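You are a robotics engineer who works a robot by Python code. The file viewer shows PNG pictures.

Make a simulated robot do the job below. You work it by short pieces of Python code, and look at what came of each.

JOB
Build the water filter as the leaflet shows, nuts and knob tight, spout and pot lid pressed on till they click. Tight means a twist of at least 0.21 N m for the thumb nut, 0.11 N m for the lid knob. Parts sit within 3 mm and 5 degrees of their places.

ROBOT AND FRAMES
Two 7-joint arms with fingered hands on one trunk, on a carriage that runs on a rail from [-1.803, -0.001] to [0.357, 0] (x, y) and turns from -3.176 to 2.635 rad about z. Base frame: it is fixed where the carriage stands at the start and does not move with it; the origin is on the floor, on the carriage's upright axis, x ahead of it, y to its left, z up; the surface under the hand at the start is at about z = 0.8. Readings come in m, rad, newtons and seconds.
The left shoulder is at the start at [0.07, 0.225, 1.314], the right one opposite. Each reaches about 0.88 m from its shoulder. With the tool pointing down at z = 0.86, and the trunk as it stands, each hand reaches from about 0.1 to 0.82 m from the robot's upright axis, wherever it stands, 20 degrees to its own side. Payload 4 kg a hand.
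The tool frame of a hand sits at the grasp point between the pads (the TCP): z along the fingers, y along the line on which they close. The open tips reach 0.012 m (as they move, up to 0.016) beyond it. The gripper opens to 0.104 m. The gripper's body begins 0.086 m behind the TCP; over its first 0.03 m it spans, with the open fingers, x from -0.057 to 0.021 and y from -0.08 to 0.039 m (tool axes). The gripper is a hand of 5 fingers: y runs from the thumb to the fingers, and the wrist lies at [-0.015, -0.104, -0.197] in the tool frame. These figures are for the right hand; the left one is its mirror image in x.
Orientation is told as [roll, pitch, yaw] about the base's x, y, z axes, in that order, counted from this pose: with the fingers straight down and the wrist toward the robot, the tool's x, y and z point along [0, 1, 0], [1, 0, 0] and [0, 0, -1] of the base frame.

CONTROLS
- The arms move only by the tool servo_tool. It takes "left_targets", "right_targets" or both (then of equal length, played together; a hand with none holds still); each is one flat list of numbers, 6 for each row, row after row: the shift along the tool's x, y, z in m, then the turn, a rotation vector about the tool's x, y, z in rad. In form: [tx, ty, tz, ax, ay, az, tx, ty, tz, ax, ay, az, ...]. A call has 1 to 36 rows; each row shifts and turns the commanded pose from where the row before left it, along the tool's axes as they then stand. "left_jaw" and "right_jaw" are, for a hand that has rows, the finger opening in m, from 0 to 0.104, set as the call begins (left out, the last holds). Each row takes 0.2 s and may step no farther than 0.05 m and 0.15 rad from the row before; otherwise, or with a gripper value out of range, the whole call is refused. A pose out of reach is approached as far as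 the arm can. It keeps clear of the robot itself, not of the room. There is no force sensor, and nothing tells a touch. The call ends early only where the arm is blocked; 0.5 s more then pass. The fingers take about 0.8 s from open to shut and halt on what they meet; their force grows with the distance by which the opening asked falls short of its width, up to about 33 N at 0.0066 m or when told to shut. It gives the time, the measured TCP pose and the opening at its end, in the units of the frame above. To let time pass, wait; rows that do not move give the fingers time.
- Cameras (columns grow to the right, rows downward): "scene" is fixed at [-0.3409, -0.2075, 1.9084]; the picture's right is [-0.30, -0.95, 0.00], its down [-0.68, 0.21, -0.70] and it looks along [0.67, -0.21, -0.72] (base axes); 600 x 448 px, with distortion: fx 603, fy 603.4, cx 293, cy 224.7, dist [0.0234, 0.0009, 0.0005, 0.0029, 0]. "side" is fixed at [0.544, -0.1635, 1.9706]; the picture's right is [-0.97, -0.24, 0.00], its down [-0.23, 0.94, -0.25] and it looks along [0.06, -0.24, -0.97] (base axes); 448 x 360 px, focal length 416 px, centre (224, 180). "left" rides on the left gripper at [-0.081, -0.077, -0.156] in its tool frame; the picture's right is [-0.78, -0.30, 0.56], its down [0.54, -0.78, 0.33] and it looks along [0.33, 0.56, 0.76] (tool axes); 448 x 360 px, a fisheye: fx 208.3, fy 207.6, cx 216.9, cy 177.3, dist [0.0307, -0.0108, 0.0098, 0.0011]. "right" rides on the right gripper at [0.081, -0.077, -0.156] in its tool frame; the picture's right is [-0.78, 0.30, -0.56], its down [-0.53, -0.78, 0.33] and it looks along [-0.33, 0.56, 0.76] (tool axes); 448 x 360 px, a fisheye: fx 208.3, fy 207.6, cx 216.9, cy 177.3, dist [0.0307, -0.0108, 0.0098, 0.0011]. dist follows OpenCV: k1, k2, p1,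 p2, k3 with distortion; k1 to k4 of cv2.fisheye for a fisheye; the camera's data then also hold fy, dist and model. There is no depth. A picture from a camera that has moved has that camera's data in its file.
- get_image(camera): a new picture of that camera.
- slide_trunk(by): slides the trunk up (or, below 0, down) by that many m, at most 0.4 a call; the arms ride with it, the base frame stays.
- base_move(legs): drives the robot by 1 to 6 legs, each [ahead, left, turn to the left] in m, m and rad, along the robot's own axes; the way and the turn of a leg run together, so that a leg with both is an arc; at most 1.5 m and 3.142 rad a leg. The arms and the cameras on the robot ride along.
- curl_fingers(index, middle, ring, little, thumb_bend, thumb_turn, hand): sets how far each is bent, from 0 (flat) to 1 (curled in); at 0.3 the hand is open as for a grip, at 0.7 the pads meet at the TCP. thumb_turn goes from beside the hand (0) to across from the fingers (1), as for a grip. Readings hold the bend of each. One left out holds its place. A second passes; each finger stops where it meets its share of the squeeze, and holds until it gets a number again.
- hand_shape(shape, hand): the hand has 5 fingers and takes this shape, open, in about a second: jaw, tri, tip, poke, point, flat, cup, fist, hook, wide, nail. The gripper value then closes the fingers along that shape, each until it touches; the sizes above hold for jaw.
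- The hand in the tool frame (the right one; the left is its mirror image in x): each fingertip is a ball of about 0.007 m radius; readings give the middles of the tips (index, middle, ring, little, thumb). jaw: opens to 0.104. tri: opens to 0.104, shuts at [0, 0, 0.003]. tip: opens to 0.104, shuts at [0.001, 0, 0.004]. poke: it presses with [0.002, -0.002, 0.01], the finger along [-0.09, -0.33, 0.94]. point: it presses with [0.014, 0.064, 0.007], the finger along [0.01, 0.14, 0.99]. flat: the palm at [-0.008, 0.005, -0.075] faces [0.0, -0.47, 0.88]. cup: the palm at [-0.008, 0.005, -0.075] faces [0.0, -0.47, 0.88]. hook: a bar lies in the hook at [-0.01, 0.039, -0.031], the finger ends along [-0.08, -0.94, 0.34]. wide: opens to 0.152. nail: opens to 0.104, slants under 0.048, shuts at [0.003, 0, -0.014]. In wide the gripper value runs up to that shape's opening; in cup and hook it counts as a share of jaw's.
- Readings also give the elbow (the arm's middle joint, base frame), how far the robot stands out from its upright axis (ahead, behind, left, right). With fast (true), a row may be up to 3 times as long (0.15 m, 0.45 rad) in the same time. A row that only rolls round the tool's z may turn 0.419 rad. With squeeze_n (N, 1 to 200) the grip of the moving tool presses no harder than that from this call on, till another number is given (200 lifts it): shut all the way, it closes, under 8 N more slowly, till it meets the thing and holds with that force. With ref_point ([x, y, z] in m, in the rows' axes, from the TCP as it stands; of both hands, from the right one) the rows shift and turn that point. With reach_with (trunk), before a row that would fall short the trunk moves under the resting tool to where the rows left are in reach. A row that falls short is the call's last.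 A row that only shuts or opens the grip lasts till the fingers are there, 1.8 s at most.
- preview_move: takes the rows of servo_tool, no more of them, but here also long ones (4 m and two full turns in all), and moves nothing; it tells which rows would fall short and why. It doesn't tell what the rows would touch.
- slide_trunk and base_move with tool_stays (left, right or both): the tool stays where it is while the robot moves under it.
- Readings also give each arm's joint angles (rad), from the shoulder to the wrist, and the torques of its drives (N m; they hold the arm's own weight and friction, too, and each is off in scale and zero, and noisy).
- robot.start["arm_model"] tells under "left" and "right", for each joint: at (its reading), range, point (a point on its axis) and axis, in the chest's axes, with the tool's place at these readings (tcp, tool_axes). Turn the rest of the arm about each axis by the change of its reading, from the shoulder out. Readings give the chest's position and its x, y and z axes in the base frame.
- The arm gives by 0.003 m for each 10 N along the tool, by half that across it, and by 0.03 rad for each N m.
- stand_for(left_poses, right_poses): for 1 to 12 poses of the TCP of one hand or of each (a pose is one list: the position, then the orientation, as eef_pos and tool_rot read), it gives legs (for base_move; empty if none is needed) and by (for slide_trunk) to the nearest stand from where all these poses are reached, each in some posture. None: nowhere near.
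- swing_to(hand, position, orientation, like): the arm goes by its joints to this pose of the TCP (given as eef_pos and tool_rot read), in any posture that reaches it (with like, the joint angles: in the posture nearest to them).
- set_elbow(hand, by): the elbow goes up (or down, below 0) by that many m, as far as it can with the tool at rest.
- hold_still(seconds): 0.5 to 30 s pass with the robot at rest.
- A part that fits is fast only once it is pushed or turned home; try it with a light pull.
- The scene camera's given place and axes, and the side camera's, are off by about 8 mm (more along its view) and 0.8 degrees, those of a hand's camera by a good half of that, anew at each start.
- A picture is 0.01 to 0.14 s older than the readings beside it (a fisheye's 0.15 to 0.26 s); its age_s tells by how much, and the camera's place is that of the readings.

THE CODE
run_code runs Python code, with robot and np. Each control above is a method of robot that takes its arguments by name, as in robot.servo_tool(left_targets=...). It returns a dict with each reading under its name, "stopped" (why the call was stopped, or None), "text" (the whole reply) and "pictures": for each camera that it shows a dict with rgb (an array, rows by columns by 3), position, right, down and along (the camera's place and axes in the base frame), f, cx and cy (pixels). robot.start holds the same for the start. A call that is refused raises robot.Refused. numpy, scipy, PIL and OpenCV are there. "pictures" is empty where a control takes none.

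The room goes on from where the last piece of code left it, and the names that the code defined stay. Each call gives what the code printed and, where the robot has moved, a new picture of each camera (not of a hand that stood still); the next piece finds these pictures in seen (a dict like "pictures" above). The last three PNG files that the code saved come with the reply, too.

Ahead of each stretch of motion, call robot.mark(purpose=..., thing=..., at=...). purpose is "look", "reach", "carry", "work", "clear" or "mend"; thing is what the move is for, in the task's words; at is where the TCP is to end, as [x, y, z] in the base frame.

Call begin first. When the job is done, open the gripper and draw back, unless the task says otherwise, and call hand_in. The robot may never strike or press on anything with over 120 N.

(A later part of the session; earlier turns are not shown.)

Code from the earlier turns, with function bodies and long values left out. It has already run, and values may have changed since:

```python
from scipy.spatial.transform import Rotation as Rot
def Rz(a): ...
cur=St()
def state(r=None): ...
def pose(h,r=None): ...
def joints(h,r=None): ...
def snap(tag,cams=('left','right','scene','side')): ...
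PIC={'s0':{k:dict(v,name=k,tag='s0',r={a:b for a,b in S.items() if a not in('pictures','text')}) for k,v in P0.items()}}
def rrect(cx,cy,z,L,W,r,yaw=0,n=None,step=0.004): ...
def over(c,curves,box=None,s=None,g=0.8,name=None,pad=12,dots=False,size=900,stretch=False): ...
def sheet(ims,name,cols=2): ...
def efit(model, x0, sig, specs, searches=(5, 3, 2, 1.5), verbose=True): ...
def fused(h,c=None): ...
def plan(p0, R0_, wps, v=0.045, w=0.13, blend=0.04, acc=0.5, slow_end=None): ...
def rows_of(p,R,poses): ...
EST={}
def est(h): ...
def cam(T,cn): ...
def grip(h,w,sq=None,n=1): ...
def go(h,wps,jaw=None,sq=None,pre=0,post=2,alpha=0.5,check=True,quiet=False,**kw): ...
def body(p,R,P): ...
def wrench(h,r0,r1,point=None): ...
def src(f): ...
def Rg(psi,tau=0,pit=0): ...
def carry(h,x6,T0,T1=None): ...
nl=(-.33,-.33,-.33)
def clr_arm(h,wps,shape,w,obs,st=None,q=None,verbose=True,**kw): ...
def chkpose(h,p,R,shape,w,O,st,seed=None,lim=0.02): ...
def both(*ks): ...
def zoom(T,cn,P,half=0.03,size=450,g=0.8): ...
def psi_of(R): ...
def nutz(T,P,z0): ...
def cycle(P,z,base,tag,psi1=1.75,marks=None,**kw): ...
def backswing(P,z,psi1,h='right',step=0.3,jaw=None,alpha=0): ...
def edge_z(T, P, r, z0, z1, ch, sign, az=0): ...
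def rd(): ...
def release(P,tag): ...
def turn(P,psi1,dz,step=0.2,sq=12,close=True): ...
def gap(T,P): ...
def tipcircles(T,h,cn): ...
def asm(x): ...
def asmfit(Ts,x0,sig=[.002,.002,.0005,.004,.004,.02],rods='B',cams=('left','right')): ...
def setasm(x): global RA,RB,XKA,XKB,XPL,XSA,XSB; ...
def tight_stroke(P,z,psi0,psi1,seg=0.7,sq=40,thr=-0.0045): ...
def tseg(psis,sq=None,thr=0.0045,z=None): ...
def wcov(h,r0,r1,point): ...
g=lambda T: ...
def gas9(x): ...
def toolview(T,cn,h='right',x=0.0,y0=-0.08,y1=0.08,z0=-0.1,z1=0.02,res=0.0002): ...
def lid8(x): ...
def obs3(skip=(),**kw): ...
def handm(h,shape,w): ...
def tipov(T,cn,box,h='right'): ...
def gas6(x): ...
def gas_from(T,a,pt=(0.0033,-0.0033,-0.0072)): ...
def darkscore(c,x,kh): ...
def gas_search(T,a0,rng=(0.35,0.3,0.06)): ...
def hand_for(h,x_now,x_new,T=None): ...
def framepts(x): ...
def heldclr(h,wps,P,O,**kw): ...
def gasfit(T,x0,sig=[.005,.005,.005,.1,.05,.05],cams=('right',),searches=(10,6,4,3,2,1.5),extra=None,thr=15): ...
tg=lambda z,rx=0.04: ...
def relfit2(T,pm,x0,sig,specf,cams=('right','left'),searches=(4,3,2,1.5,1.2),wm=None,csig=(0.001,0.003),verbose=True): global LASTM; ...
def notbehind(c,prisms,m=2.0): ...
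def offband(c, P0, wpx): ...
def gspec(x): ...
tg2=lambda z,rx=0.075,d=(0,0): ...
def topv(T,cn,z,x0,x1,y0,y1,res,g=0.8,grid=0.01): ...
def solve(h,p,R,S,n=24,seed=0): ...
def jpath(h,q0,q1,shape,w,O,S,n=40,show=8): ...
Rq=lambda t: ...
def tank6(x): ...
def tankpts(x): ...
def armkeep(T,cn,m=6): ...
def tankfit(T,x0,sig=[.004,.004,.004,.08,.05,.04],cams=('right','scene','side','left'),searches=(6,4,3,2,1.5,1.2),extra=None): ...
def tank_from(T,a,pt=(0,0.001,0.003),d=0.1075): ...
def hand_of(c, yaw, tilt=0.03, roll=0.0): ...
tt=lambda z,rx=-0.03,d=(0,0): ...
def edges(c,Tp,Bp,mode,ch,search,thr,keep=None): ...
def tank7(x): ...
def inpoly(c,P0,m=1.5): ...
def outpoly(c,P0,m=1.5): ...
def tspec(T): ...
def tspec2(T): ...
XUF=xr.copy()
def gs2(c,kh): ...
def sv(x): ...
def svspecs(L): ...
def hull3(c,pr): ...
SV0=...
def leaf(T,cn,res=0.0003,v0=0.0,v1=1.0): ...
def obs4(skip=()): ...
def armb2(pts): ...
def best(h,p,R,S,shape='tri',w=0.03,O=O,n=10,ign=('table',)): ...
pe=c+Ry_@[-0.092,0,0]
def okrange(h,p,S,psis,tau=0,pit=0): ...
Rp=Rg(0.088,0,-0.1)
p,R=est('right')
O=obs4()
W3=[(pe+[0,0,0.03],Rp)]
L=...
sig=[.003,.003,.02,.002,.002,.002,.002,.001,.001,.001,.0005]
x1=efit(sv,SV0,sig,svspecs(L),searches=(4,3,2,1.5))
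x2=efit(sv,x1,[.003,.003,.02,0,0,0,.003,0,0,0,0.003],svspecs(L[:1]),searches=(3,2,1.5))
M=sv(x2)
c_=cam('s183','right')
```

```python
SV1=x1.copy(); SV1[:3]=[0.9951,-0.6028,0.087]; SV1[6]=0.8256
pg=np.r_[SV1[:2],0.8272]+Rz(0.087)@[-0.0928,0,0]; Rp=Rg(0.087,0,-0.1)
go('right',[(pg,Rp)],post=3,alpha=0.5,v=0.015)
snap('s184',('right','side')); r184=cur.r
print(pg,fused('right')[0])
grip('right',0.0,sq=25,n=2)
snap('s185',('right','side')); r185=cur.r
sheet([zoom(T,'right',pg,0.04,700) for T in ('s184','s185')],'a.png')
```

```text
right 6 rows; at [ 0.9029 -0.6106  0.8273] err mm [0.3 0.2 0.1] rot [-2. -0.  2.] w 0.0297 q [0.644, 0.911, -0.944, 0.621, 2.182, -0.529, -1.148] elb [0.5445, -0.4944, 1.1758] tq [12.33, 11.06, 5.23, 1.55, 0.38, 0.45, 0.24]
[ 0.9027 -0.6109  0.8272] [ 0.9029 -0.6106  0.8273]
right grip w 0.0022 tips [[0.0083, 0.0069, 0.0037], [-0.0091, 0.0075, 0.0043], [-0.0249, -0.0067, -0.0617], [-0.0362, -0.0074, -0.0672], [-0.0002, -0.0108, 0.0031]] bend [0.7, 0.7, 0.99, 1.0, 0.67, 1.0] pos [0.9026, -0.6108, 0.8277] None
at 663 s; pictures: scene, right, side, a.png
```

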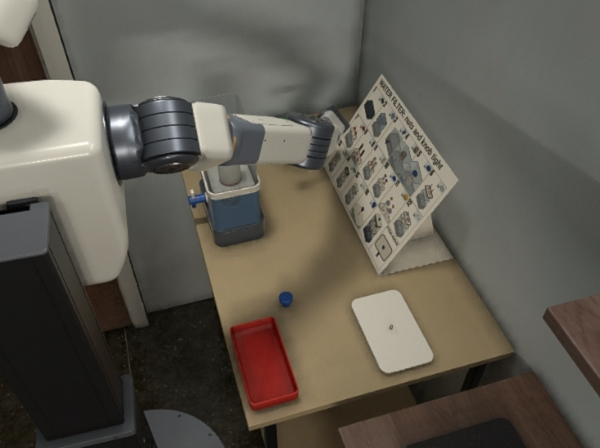

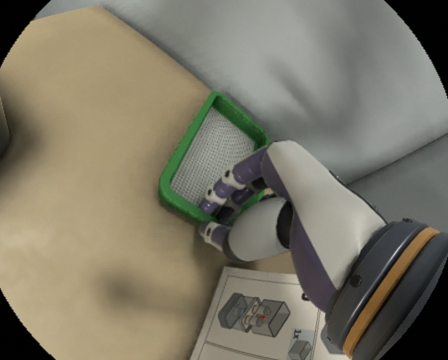

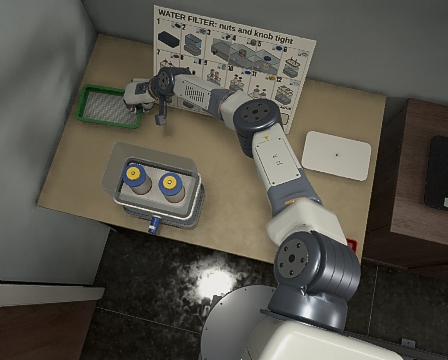

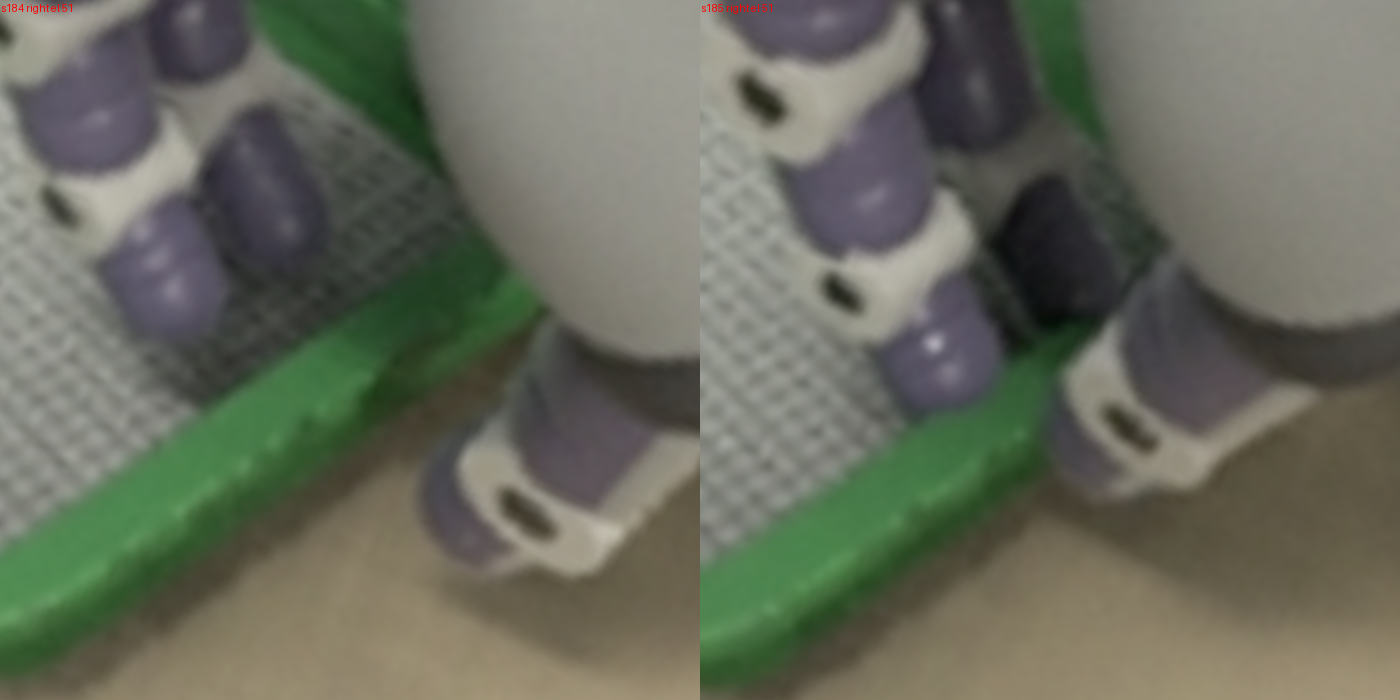

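```python
SD=dict(L=0.1933,W=0.1186,r=0.0188,ft=0.003,fw=0.0085,bi=0.0070,H=0.024)
def sv6(x,D=SD): # origin: centre of flange top
    R=Rot.from_rotvec(x[3:6]).as_matrix(); o=np.array(x[:3]); L,W_,r=D['L'],D['W'],D['r']; bi=x[6] if len(x)>6 else D['bi']; H=x[7] if len(x)>7 else D['H']
    f=lambda z,k:body(o,R,rrect(0,0,z,L-2*k,W_-2*k,max(r-k,0.002)))
    return {'so':(f(0,0),f(-D['ft'],0)),'si':(f(0,D['fw']),f(-0.01,D['fw'])),'sk':(f(-D['ft'],bi),f(-H,bi)),'skb':(f(-H+0.0005,bi),f(-H,bi))}
def sv6spec(x,T,cn,kh=None):
    c=cam(T,cn); kh=kh or armkeep(T,cn,4); Mk=sv6(x)
    outk=outpoly(c,hull3(c,Mk['sk']),1.0); outo=outpoly(c,hull3(c,Mk['so']),1.5)
    return [(c,'so','sil','gn',8,both(kh,outk)),(c,'si','topnear','-gn',8,both(kh,inpoly(c,Mk['skb'][0],3))),(c,'si','topfar',nl,4,kh),(c,'sk','sil','gn',8,both(kh,outo))]
XS=np.r_[SV1[:2],0.8256,0,0,0.087]
for T in ('s184','s185'):
    XS_=efit(sv6,XS,[.003,.003,.003,.05,.05,.03],sv6spec(XS,T,'right')+sv6spec(XS,T,'side'),searches=(4,3,2,1.5))
    R_=Rot.from_rotvec(XS_[3:]).as_matrix(); p,R=fused('right',PIC[T]['right'])
    for nm,k in (('outer top',[-SD['L']/2,0,0]),('inner top',[-SD['L']/2+0.0085,0,0])): print(T,nm,np.round((XS_[:3]+R_@k-p)@R,4))
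M=sv6(XS_); over(cam('s185','right'),[M['so'][0],M['so'][1],M['si'][0],M['skb'][0]],name='a.png',size=1200)
print(wrench('right',r184,r185))
```

```text
x [ 0.9946 -0.602   0.8267  0.0051  0.0113  0.0857] 
sd [0.0004 0.0001 0.0005 0.0047 0.0031 0.0023] 
 [('s184', 'right', 'so', 60, 0.11), ('s184', 'right', 'si', 44, 0.8), ('s184', 'right', 'si', 28, 0.2), ('s184', 'right', 'sk', 18, 0.18), ('s184', 'side', 'so', 51, 0.07), ('s184', 'side', 'si', 33, 0.07), ('s184', 'side', 'si', 48, 0.23), ('s184', 'side', 'sk', 0, None)]
s184 outer top [ 0.0007 -0.0045 -0.0009]
s184 inner top [0.0007 0.0039 0.    ]
x [ 0.9918 -0.6038  0.8267  0.0067  0.0066  0.0821] 
sd [0.0004 0.0002 0.0005 0.0052 0.0032 0.0027] 
 [('s185', 'right', 'so', 59, 0.37), ('s185', 'right', 'si', 34, 0.23), ('s185', 'right', 'si', 27, 0.43), ('s185', 'right', 'sk', 14, 0.64), ('s185', 'side', 'so', 56, 0.14), ('s185', 'side', 'si', 33, 0.08), ('s185', 'side', 'si', 48, 0.16), ('s185', 'side', 'sk', 0, None)]
s185 outer top [-0.0005 -0.0075 -0.0008]
s185 inner top [-0.0006  0.001   0.0001]
[-0.47  0.12  0.12  0.04 -0.16  0.13]
at 663 s; pictures: a.png
```

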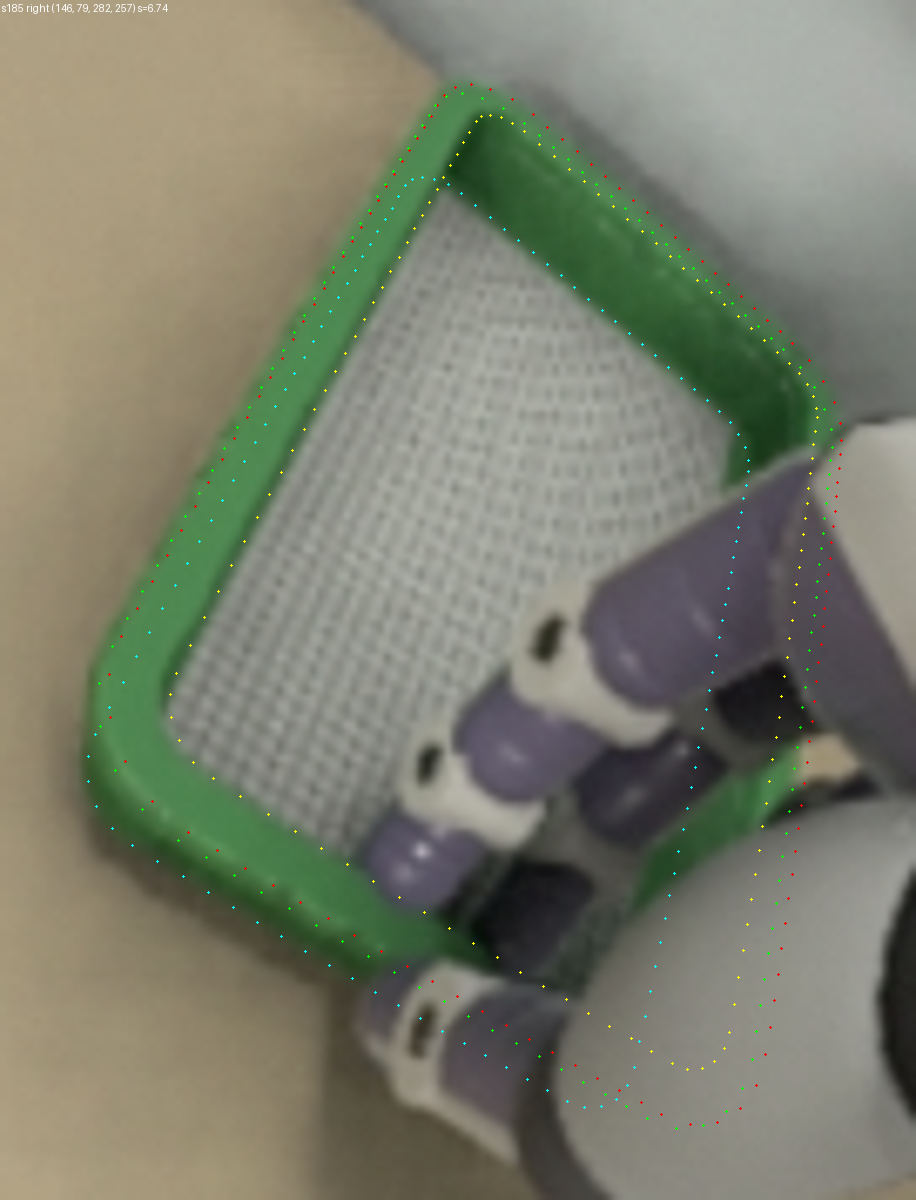

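```python
robot.mark(purpose='carry',thing='sieve',at=[float(XUF[0]-0.092),float(XUF[1]),1.11])
p,R=est('right')
go('right',[(p+[0,0,0.03],R)],post=3,alpha=0,v=0.01)
snap('s186',('right','side','left')); print(cur.r['right_fingertips'],cur.r['right_gripper_width'])
sheet([zoom('s186','right',XS_[:3]+[-0.03,0,0.02],0.13,800),zoom('s186','left',XS_[:3]+[0,0,0.02],0.14,800)],'a.png')
```

```text
right 7 rows; at [ 0.9024 -0.6108  0.8561] err mm [-0.4 -0.  -1.1] rot [-2.  2.  1.] w 0.0021 q [0.677, 1.018, -1.061, 0.782, 2.176, -0.483, -1.011] elb [0.5291, -0.515, 1.1991] tq [11.44, 10.65, 6.47, 0.69, 0.43, 0.54, 0.16]
[[0.0071, 0.0081, 0.0045], [-0.0091, 0.0075, 0.0043], [-0.0251, -0.0052, -0.0652], [-0.0372, -0.005, -0.0695], [0.0003, -0.0096, 0.0024]] 0.0021
at 665 s; pictures: scene, right, side, a.png
```

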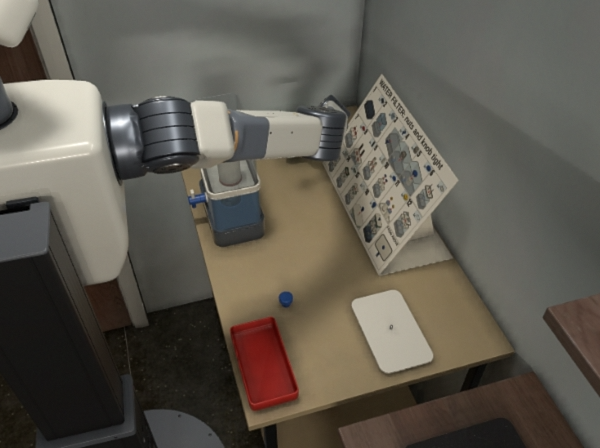

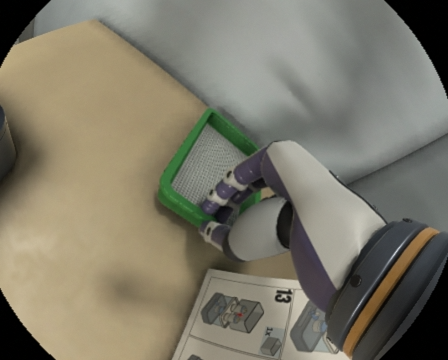

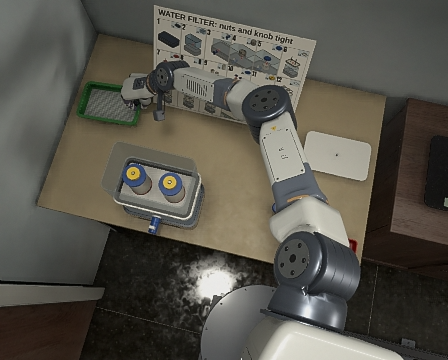

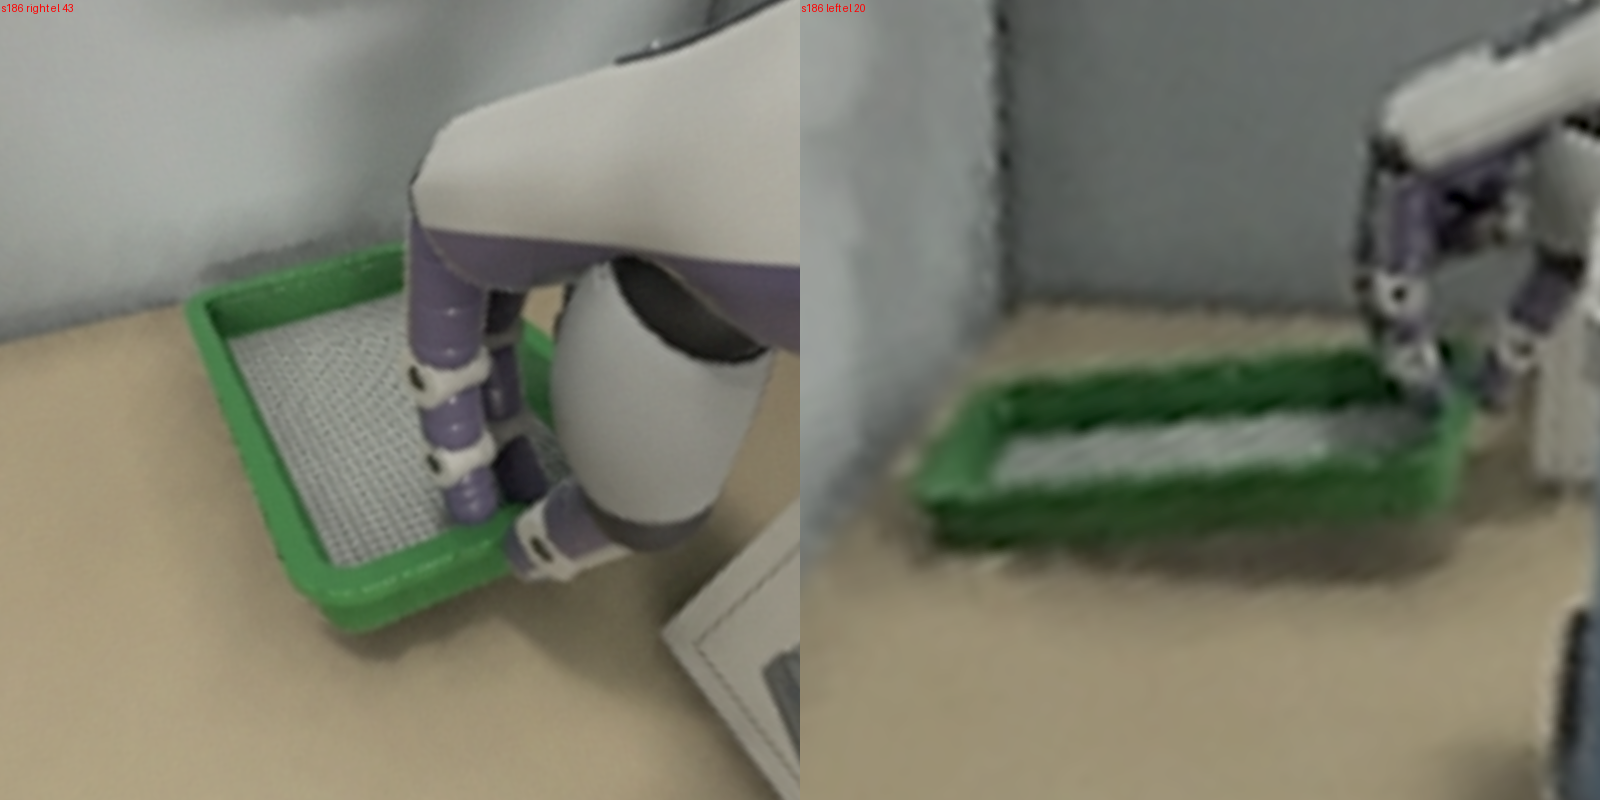

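```python
def svfit(T,x0,cams=('right','side'),sig=[.004,.004,.005,.05,.08,.03],searches=(6,4,3,2,1.5),verbose=False):
    x=np.array(x0,float)
    for k in range(2):
        sp=[]
        for cn in cams: sp+=sv6spec(x,T,cn)
        x=efit(sv6,x,sig,sp,searches=searches if k==0 else searches[-3:],verbose=verbose and k==1)
    R_=Rot.from_rotvec(x[3:6]).as_matrix(); p,R=fused('right',PIC[T]['right'])
    print(T,np.round(x,4),'outer top',np.round((x[:3]+R_@[-SD['L']/2,0,0]-p)@R,4),'inner top',np.round((x[:3]+R_@[-SD['L']/2+0.0085,0,0]-p)@R,4),'far bottom z %.4f'%(x[:3]+R_@[SD['L']/2-0.007,0,-0.024])[2])
    return x
X186=svfit('s186',np.r_[0.991,-0.604,0.840,0,0.155,0.083],verbose=True)
M=sv6(X186); over(cam('s186','right'),[M['so'][0],M['so'][1],M['si'][0],M['skb'][0]],name='a.png',size=1200)
print(r185['right_bend'],cur.r['right_bend'])
print([k for k in cur.r.keys()])
```

```text
x [ 0.9919 -0.6098  0.8391 -0.0151  0.1544  0.0134] 
sd [0.0004 0.0001 0.0006 0.0058 0.0028 0.0026] 
 [('s186', 'right', 'so', 57, 0.22), ('s186', 'right', 'si', 32, 1.36), ('s186', 'right', 'si', 22, 0.16), ('s186', 'right', 'sk', 16, 0.35), ('s186', 'side', 'so', 49, 0.05), ('s186', 'side', 'si', 26, 0.15), ('s186', 'side', 'si', 47, 0.33), ('s186', 'side', 'sk', 6, 0.16)]
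s186 [ 0.9919 -0.6098  0.8391 -0.0151  0.1544  0.0134] outer top [ 0.0004 -0.0062  0.0016] inner top [-0.0003  0.002   0.0037] far bottom z 0.8015
[0.7, 0.7, 0.99, 1.0, 0.67, 1.0] [0.69, 0.7, 1.0, 1.0, 0.67, 1.0]
['stopped', 'text', 'time_s', 'left_eef_pos', 'left_tool_rot', 'left_gripper_width', 'left_shape', 'left_bend', 'left_fingertips', 'left_joint angles', 'left_joint torques', 'left_elbow', 'right_eef_pos', 'right_tool_rot', 'right_gripper_width', 'right_shape', 'right_bend', 'right_fingertips', 'right_joint angles', 'right_joint torques', 'right_elbow', "right joints allow a turn about the tool's z of", 'trunk travel left (down, up)', 'robot x, y, heading', 'stands out', 'chest position', 'chest axes', 'pictures']
at 665 s; pictures: a.png
```

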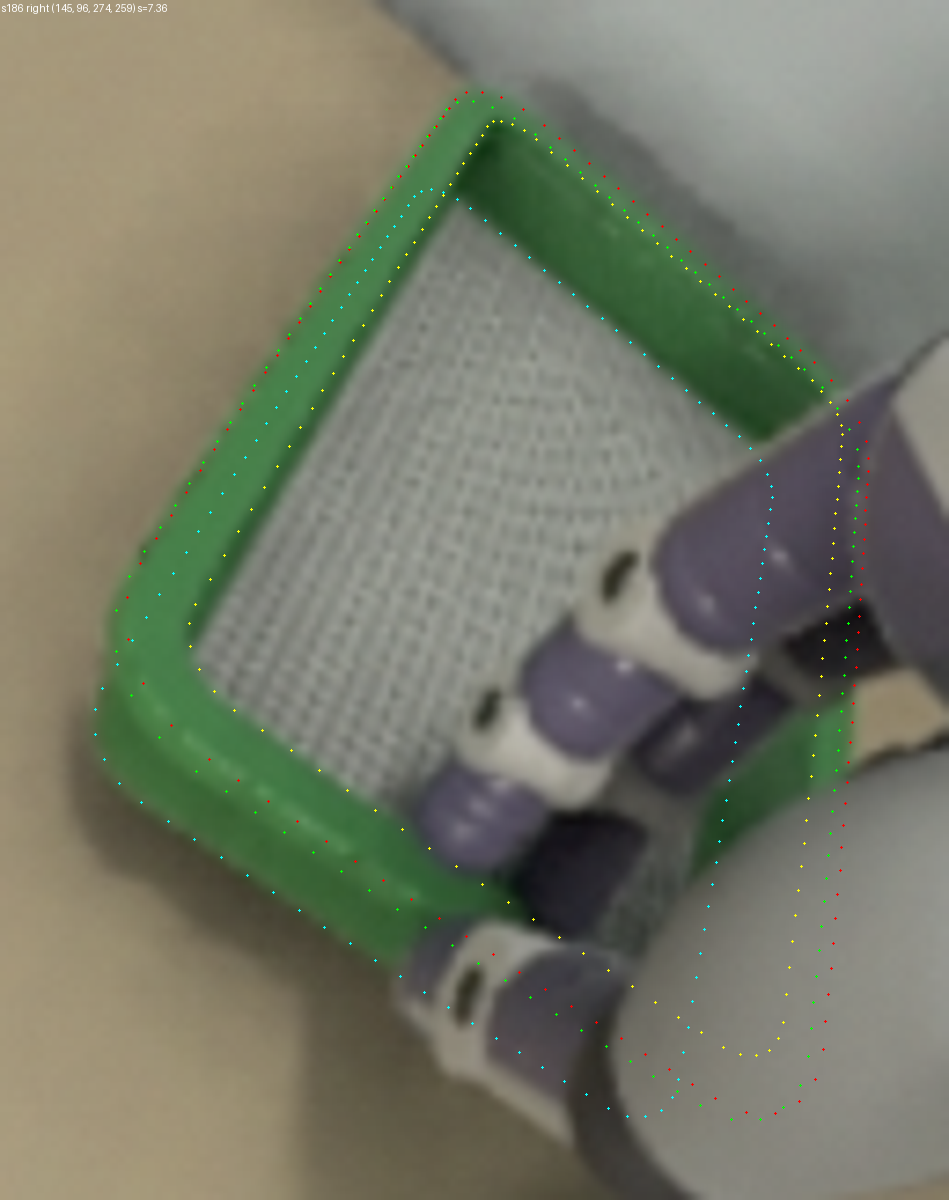

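```python
for w_ in (0.0,0.022):
    B=handm('right','tri',w_); print(w_); print(np.round(B[[4,5,6,7,8]],4)); print(np.round(B[60:72],4))
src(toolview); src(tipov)
# side-on views of the closed tri hand from the left camera while it held the upper tank
for T in ('s174','s175','s176','s177','s178','s179'):
    if T in PIC and 'right' in PIC[T]:
        r=PIC[T]['right']['r']; print(T,r['right_gripper_width'],r['right_fingertips'],r['right_bend'],r['right_eef_pos'])
```

```text
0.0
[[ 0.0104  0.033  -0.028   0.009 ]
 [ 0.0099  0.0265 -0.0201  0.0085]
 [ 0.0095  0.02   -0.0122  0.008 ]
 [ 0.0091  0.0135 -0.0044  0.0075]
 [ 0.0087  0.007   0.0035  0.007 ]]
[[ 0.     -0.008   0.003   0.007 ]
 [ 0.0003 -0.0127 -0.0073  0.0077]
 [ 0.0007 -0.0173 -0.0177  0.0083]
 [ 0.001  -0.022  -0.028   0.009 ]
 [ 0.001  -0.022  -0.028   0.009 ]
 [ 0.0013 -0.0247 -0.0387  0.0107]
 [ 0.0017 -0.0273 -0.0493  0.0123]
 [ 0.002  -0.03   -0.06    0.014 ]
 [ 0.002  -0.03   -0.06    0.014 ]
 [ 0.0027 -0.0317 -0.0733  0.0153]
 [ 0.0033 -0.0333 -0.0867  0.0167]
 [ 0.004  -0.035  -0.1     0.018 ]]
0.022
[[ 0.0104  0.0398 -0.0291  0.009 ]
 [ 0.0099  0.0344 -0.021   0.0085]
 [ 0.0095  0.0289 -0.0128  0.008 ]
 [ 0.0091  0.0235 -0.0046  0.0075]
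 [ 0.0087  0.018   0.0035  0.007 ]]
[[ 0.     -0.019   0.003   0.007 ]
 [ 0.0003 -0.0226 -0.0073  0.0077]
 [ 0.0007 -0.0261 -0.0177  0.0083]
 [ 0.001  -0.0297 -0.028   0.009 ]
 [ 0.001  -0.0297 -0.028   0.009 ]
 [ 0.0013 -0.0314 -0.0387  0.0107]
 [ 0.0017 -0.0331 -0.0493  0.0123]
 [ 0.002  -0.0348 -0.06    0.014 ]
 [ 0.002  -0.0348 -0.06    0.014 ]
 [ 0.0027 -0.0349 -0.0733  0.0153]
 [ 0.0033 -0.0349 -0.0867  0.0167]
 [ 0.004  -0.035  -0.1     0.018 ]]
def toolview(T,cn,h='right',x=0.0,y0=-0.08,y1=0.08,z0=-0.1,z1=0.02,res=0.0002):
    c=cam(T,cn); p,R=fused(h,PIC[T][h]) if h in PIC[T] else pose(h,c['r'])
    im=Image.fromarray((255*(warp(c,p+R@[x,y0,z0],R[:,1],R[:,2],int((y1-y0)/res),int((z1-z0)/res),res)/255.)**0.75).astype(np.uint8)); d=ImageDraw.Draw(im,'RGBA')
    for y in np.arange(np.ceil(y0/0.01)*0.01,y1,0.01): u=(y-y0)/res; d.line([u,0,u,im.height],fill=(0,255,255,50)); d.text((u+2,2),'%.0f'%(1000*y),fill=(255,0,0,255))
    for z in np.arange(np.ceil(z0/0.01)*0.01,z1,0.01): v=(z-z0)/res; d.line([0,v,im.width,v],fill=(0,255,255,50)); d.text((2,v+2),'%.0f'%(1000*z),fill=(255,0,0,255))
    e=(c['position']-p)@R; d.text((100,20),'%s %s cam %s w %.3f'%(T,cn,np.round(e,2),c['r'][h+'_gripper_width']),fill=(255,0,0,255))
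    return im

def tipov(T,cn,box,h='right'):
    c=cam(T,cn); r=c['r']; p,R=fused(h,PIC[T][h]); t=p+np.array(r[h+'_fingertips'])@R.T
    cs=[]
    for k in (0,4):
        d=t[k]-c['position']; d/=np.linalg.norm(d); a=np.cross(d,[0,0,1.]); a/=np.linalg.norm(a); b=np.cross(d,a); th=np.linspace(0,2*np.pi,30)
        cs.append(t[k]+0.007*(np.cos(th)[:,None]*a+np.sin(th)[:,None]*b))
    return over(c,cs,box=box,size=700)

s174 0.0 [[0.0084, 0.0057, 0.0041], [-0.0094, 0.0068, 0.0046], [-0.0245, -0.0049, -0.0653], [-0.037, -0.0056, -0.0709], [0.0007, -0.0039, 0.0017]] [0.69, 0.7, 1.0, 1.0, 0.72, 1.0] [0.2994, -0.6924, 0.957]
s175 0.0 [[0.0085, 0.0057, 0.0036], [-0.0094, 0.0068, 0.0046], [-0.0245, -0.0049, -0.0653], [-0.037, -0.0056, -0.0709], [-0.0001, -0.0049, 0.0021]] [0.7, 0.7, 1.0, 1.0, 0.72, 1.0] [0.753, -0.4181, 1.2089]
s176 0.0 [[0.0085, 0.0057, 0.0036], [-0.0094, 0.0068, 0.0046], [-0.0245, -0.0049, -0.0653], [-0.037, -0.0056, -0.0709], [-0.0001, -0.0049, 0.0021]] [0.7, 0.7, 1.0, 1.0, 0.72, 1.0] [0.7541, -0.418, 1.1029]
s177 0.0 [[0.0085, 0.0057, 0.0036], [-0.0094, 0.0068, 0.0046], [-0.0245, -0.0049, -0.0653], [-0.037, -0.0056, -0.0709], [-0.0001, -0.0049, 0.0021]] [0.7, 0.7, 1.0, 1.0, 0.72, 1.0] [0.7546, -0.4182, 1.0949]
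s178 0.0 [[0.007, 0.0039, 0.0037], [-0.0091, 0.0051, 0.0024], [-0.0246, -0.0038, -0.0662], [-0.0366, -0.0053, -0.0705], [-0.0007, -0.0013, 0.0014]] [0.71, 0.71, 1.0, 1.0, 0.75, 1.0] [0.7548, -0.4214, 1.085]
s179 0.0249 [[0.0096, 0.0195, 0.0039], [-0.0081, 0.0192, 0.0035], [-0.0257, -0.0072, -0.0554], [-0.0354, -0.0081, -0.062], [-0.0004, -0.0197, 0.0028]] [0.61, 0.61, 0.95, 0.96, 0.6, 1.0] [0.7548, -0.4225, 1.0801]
at 665 s; pictures: none, as the robot has not moved
```

```python
robot.mark(purpose='mend',thing='sieve',at=[0.9025,-0.611,0.817])
p,R=est('right')
go('right',[(p+[0,0,-0.0275],R)],post=1,alpha=0,v=0.012)
grip('right',0.024,n=3)
snap('s187',('right','side'))
X187=svfit('s187',np.r_[0.992,-0.609,0.8262,0,0.0,0.02],verbose=True)
M=sv6(X187); over(cam('s187','right'),[M['so'][0],M['so'][1],M['si'][0],M['skb'][0]],name='a.png',size=1000)
```

```text
right 5 rows; at [ 0.902  -0.6105  0.8299] err mm [-0.8  0.3  0.2] rot [-1. -1.  1.] w 0.0021 q [0.651, 0.927, -0.984, 0.641, 2.215, -0.517, -1.145] elb [0.5426, -0.4958, 1.1776] tq [11.59, 10.47, 5.8, 1.09, 0.41, 0.41, 0.16]
right grip w 0.0252 tips [[0.0088, 0.0201, 0.0036], [-0.0087, 0.0204, 0.0042], [-0.0242, -0.0072, -0.0551], [-0.0373, -0.0081, -0.0618], [0.0006, -0.0211, 0.0036]] bend [0.6, 0.6, 0.95, 0.97, 0.6, 1.0] pos [0.9018, -0.6109, 0.83] None
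x [ 0.9918 -0.6091  0.8264  0.0024  0.0068  0.0153] 
sd [0.0004 0.0001 0.0005 0.0053 0.003  0.0022] 
 [('s187', 'right', 'so', 57, 0.12), ('s187', 'right', 'si', 42, 1.28), ('s187', 'right', 'si', 23, 0.18), ('s187', 'right', 'sk', 15, 0.18), ('s187', 'side', 'so', 50, 0.07), ('s187', 'side', 'si', 34, 0.07), ('s187', 'side', 'si', 47, 0.18), ('s187', 'side', 'sk', 0, None)]
s187 [ 0.9918 -0.6091  0.8264  0.0024  0.0068  0.0153] outer top [ 0.0007 -0.0069  0.0023] inner top [0.0001 0.0015 0.0032] far bottom z 0.8017
at 668 s; pictures: scene, right, side, a.png
```

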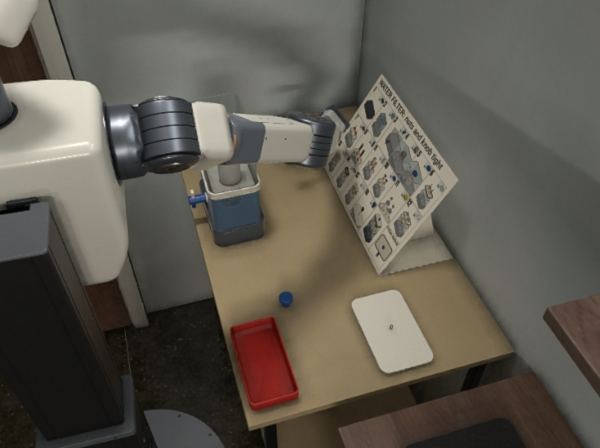

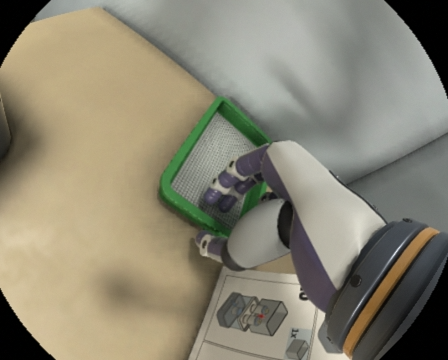

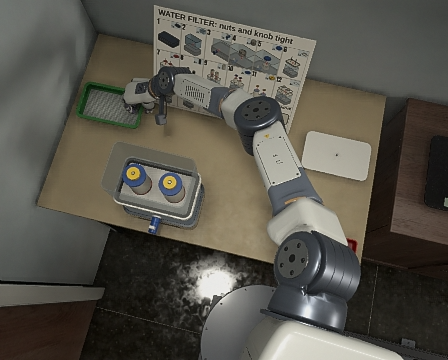

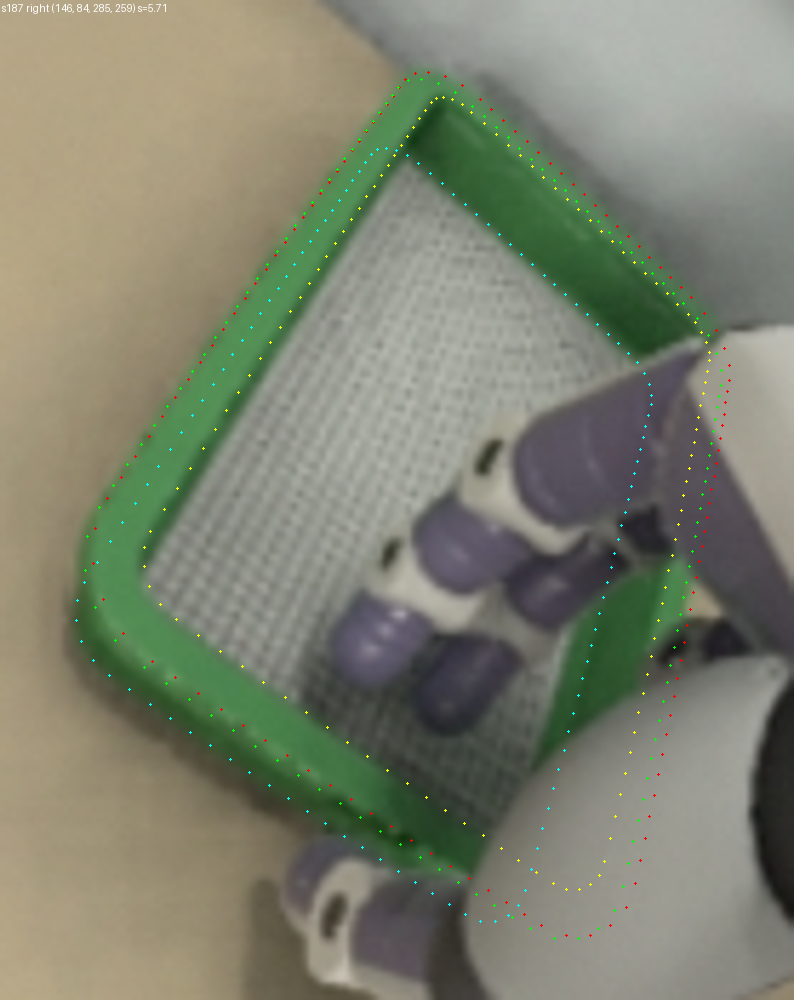

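```python
pg=np.r_[X187[:2],0.8175]+Rz(0.015)@[-0.0895,0,0]; Rp=Rg(0.015,0,-0.15)
print(chkpose('right',pg,Rp,'tri',0.025,obs4(('sieve',)),state(),lim=0.05))
go('right',[(pg,Rp)],post=2,alpha=0.3,v=0.008,w=0.05)
r188=cur.r
grip('right',0.0,sq=18,n=3)
snap('s188',('right','side','left'))
X188=svfit('s188',X187,verbose=True)
M=sv6(X188); over(cam('s188','right'),[M['so'][0],M['so'][1],M['si'][0],M['skb'][0]],name='a.png',size=1000)
```

```text
('ik 0.000', array([ 0.54,  0.88, -0.75,  0.66,  2.07, -0.46, -1.1 ]), array([ 0.53, -0.49,  1.16]), {'table': (0.002, 60), 'leaf': (0.033, 60)})
right 5 rows; at [ 0.9003 -0.6112  0.8179] err mm [-2.1 -0.8  0.4] rot [ 1.  4. -1.] w 0.0249 q [0.585, 0.918, -0.929, 0.667, 2.255, -0.424, -1.15] elb [0.5336, -0.4965, 1.17] tq [11.85, 11.02, 5.42, 1.77, 0.27, 0.33, 0.21]
right grip w 0.0023 tips [[0.0082, 0.0038, 0.0029], [-0.0111, 0.0038, 0.0042], [-0.0249, -0.0059, -0.0634], [-0.0363, -0.0071, -0.0685], [0.0002, -0.0095, 0.0019]] bend [0.71, 0.71, 1.0, 1.0, 0.67, 1.0] pos [0.9002, -0.6108, 0.8183] None
x [ 0.9889 -0.6115  0.8257  0.0067  0.0139  0.017 ] 
sd [0.0004 0.0002 0.0004 0.0052 0.0028 0.0026] 
 [('s188', 'right', 'so', 59, 0.25), ('s188', 'right', 'si', 32, 0.58), ('s188', 'right', 'si', 26, 0.19), ('s188', 'right', 'sk', 13, 0.24), ('s188', 'side', 'so', 52, 0.12), ('s188', 'side', 'si', 34, 0.24), ('s188', 'side', 'si', 49, 0.28), ('s188', 'side', 'sk', 0, None)]
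s188 [ 0.9889 -0.6115  0.8257  0.0067  0.0139  0.017 ] outer top [-0.0017 -0.0066 -0.0101] inner top [-0.0017  0.0018 -0.0087] far bottom z 0.8005
at 671 s; pictures: scene, right, side, a.png
```

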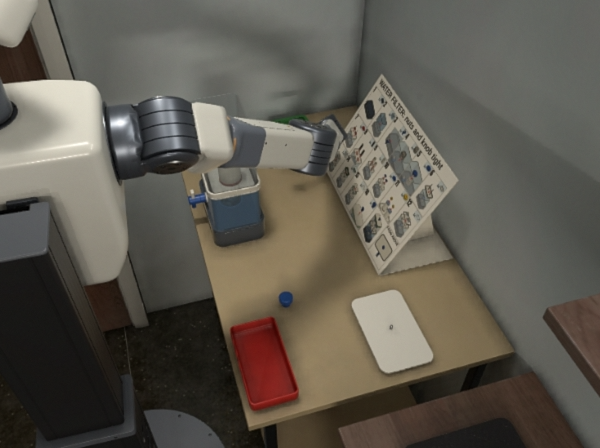

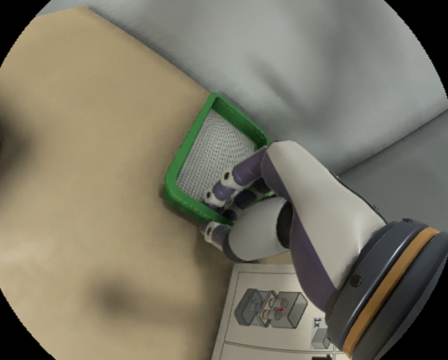

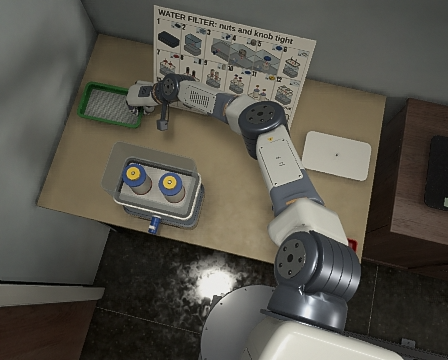

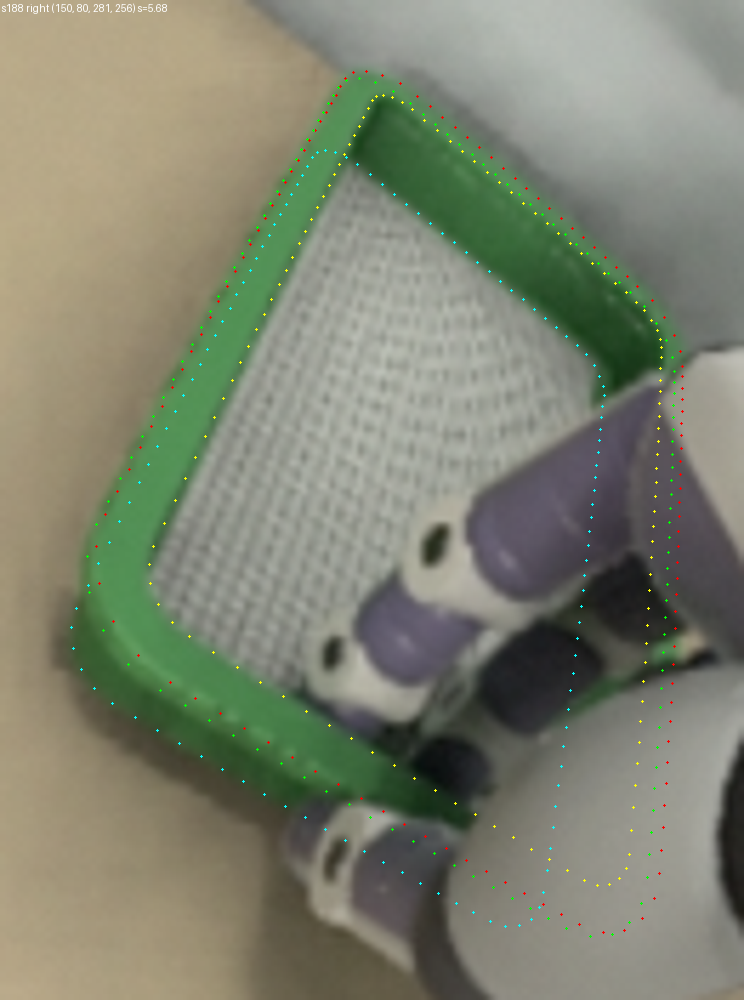

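```python
robot.mark(purpose='carry',thing='sieve',at=[float(XUF[0]-0.09),float(XUF[1]),1.12])
p,R=est('right')
go('right',[(p+[-0.005,0.005,0.05],Rg(0.015,0,-0.30))],post=3,alpha=0,v=0.014,w=0.045)
snap('s189',('right','side','left')); print(cur.r['right_fingertips'],cur.r['right_gripper_width'])
x0=carry('right',X188,'s188','s189')
sheet([zoom('s189','right',x0[:3]+[-0.03,0,-0.01],0.13,800),zoom('s189','left',x0[:3]+[0,0,-0.01],0.14,800)],'a.png')
```

```text
right 8 rows; at [ 0.8957 -0.6062  0.8663] err mm [-1.  -0.6 -1.3] rot [ 1.  1. -2.] w 0.0007 q [0.372, 1.054, -0.723, 0.969, 2.358, -0.302, -1.223] elb [0.4769, -0.5222, 1.1813] tq [10.53, 13.11, 7.08, 1.77, 0.32, 0.38, 0.2]
[[0.0068, 0.0048, 0.0033], [-0.0076, 0.0041, 0.0034], [-0.0249, -0.0038, -0.0644], [-0.0372, -0.0057, -0.0702], [0.0015, -0.008, 0.0022]] 0.0007
at 673 s; pictures: scene, right, side, a.png
```

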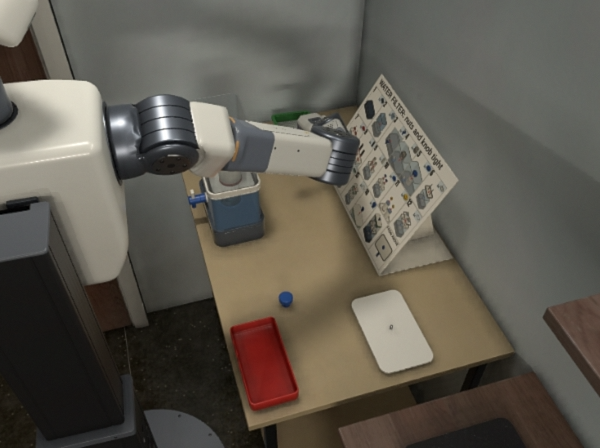

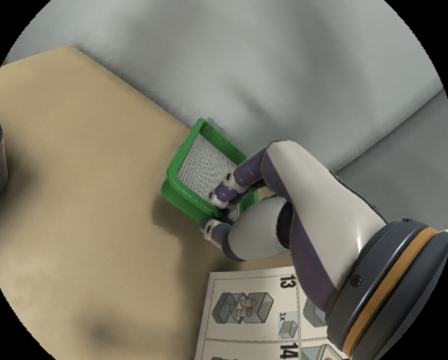

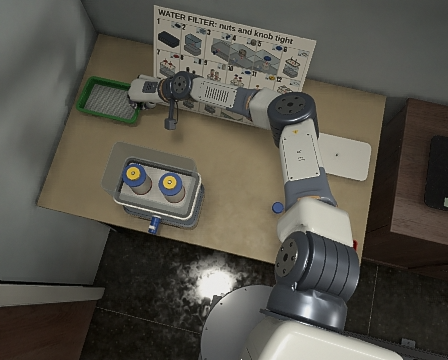

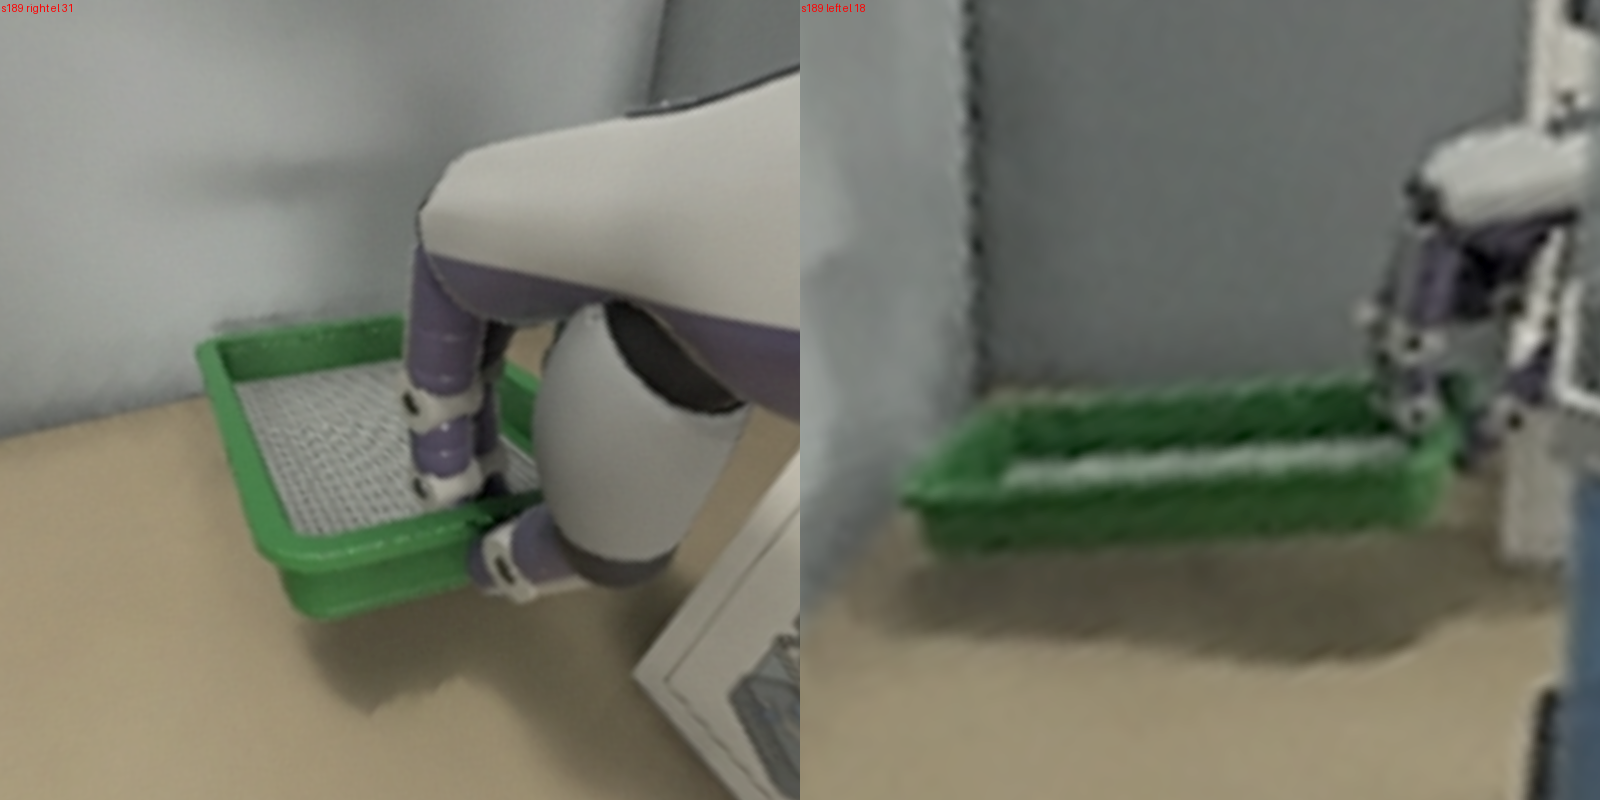

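```python
x0=np.r_[0.985,-0.612,0.862,0,0.15,-0.05]
X189=svfit('s189',x0,cams=('right','side'),sig=[.006,.006,.008,.08,.08,.06],searches=(8,6,4,3,2,1.5),verbose=True)
cur.r=robot.hold_still(seconds=2.0); snap('s190',('right','side','left')); print(cur.r['right_fingertips'],cur.r['right_gripper_width'])
X190=svfit('s190',X189,verbose=True)
M=sv6(X190); over(cam('s190','right'),[M['so'][0],M['so'][1],M['si'][0],M['skb'][0]],name='a.png',size=1000)
```

```text
x [ 0.9835 -0.6122  0.8629  0.0435  0.1514 -0.0667] 
sd [0.0004 0.0001 0.0004 0.0054 0.0022 0.0023] 
 [('s189', 'right', 'so', 54, 0.09), ('s189', 'right', 'si', 27, 0.19), ('s189', 'right', 'si', 20, 0.46), ('s189', 'right', 'sk', 16, 0.32), ('s189', 'side', 'so', 52, 0.08), ('s189', 'side', 'si', 37, 0.1), ('s189', 'side', 'si', 51, 0.21), ('s189', 'side', 'sk', 5, 0.39)]
s189 [ 0.9835 -0.6122  0.8629  0.0435  0.1514 -0.0667] outer top [ 0.0003 -0.0038 -0.013 ] inner top [-0.0004  0.0038 -0.0093] far bottom z 0.8256
[[0.0071, 0.0052, 0.0029], [-0.0059, 0.004, 0.0039], [-0.0249, -0.0038, -0.0644], [-0.0372, -0.0057, -0.0702], [0.0015, -0.008, 0.0022]] 0.0001
x [ 0.9819 -0.6179  0.8643  0.0094  0.1582 -0.111 ] 
sd [0.0005 0.0002 0.0005 0.0079 0.0025 0.0026] 
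 [('s190', 'right', 'so', 52, 0.09), ('s190', 'right', 'si', 27, 1.02), ('s190', 'right', 'si', 19, 0.24), ('s190', 'right', 'sk', 15, 0.25), ('s190', 'side', 'so', 35, 0.39), ('s190', 'side', 'si', 26, 1.44), ('s190', 'side', 'si', 50, 0.42), ('s190', 'side', 'sk', 5, 0.26)]
s190 [ 0.9819 -0.6179  0.8643  0.0094  0.1582 -0.111 ] outer top [-0.0009 -0.0044 -0.0152] inner top [-0.002   0.0032 -0.0115] far bottom z 0.8265
at 675 s; pictures: scene, side, a.png
```

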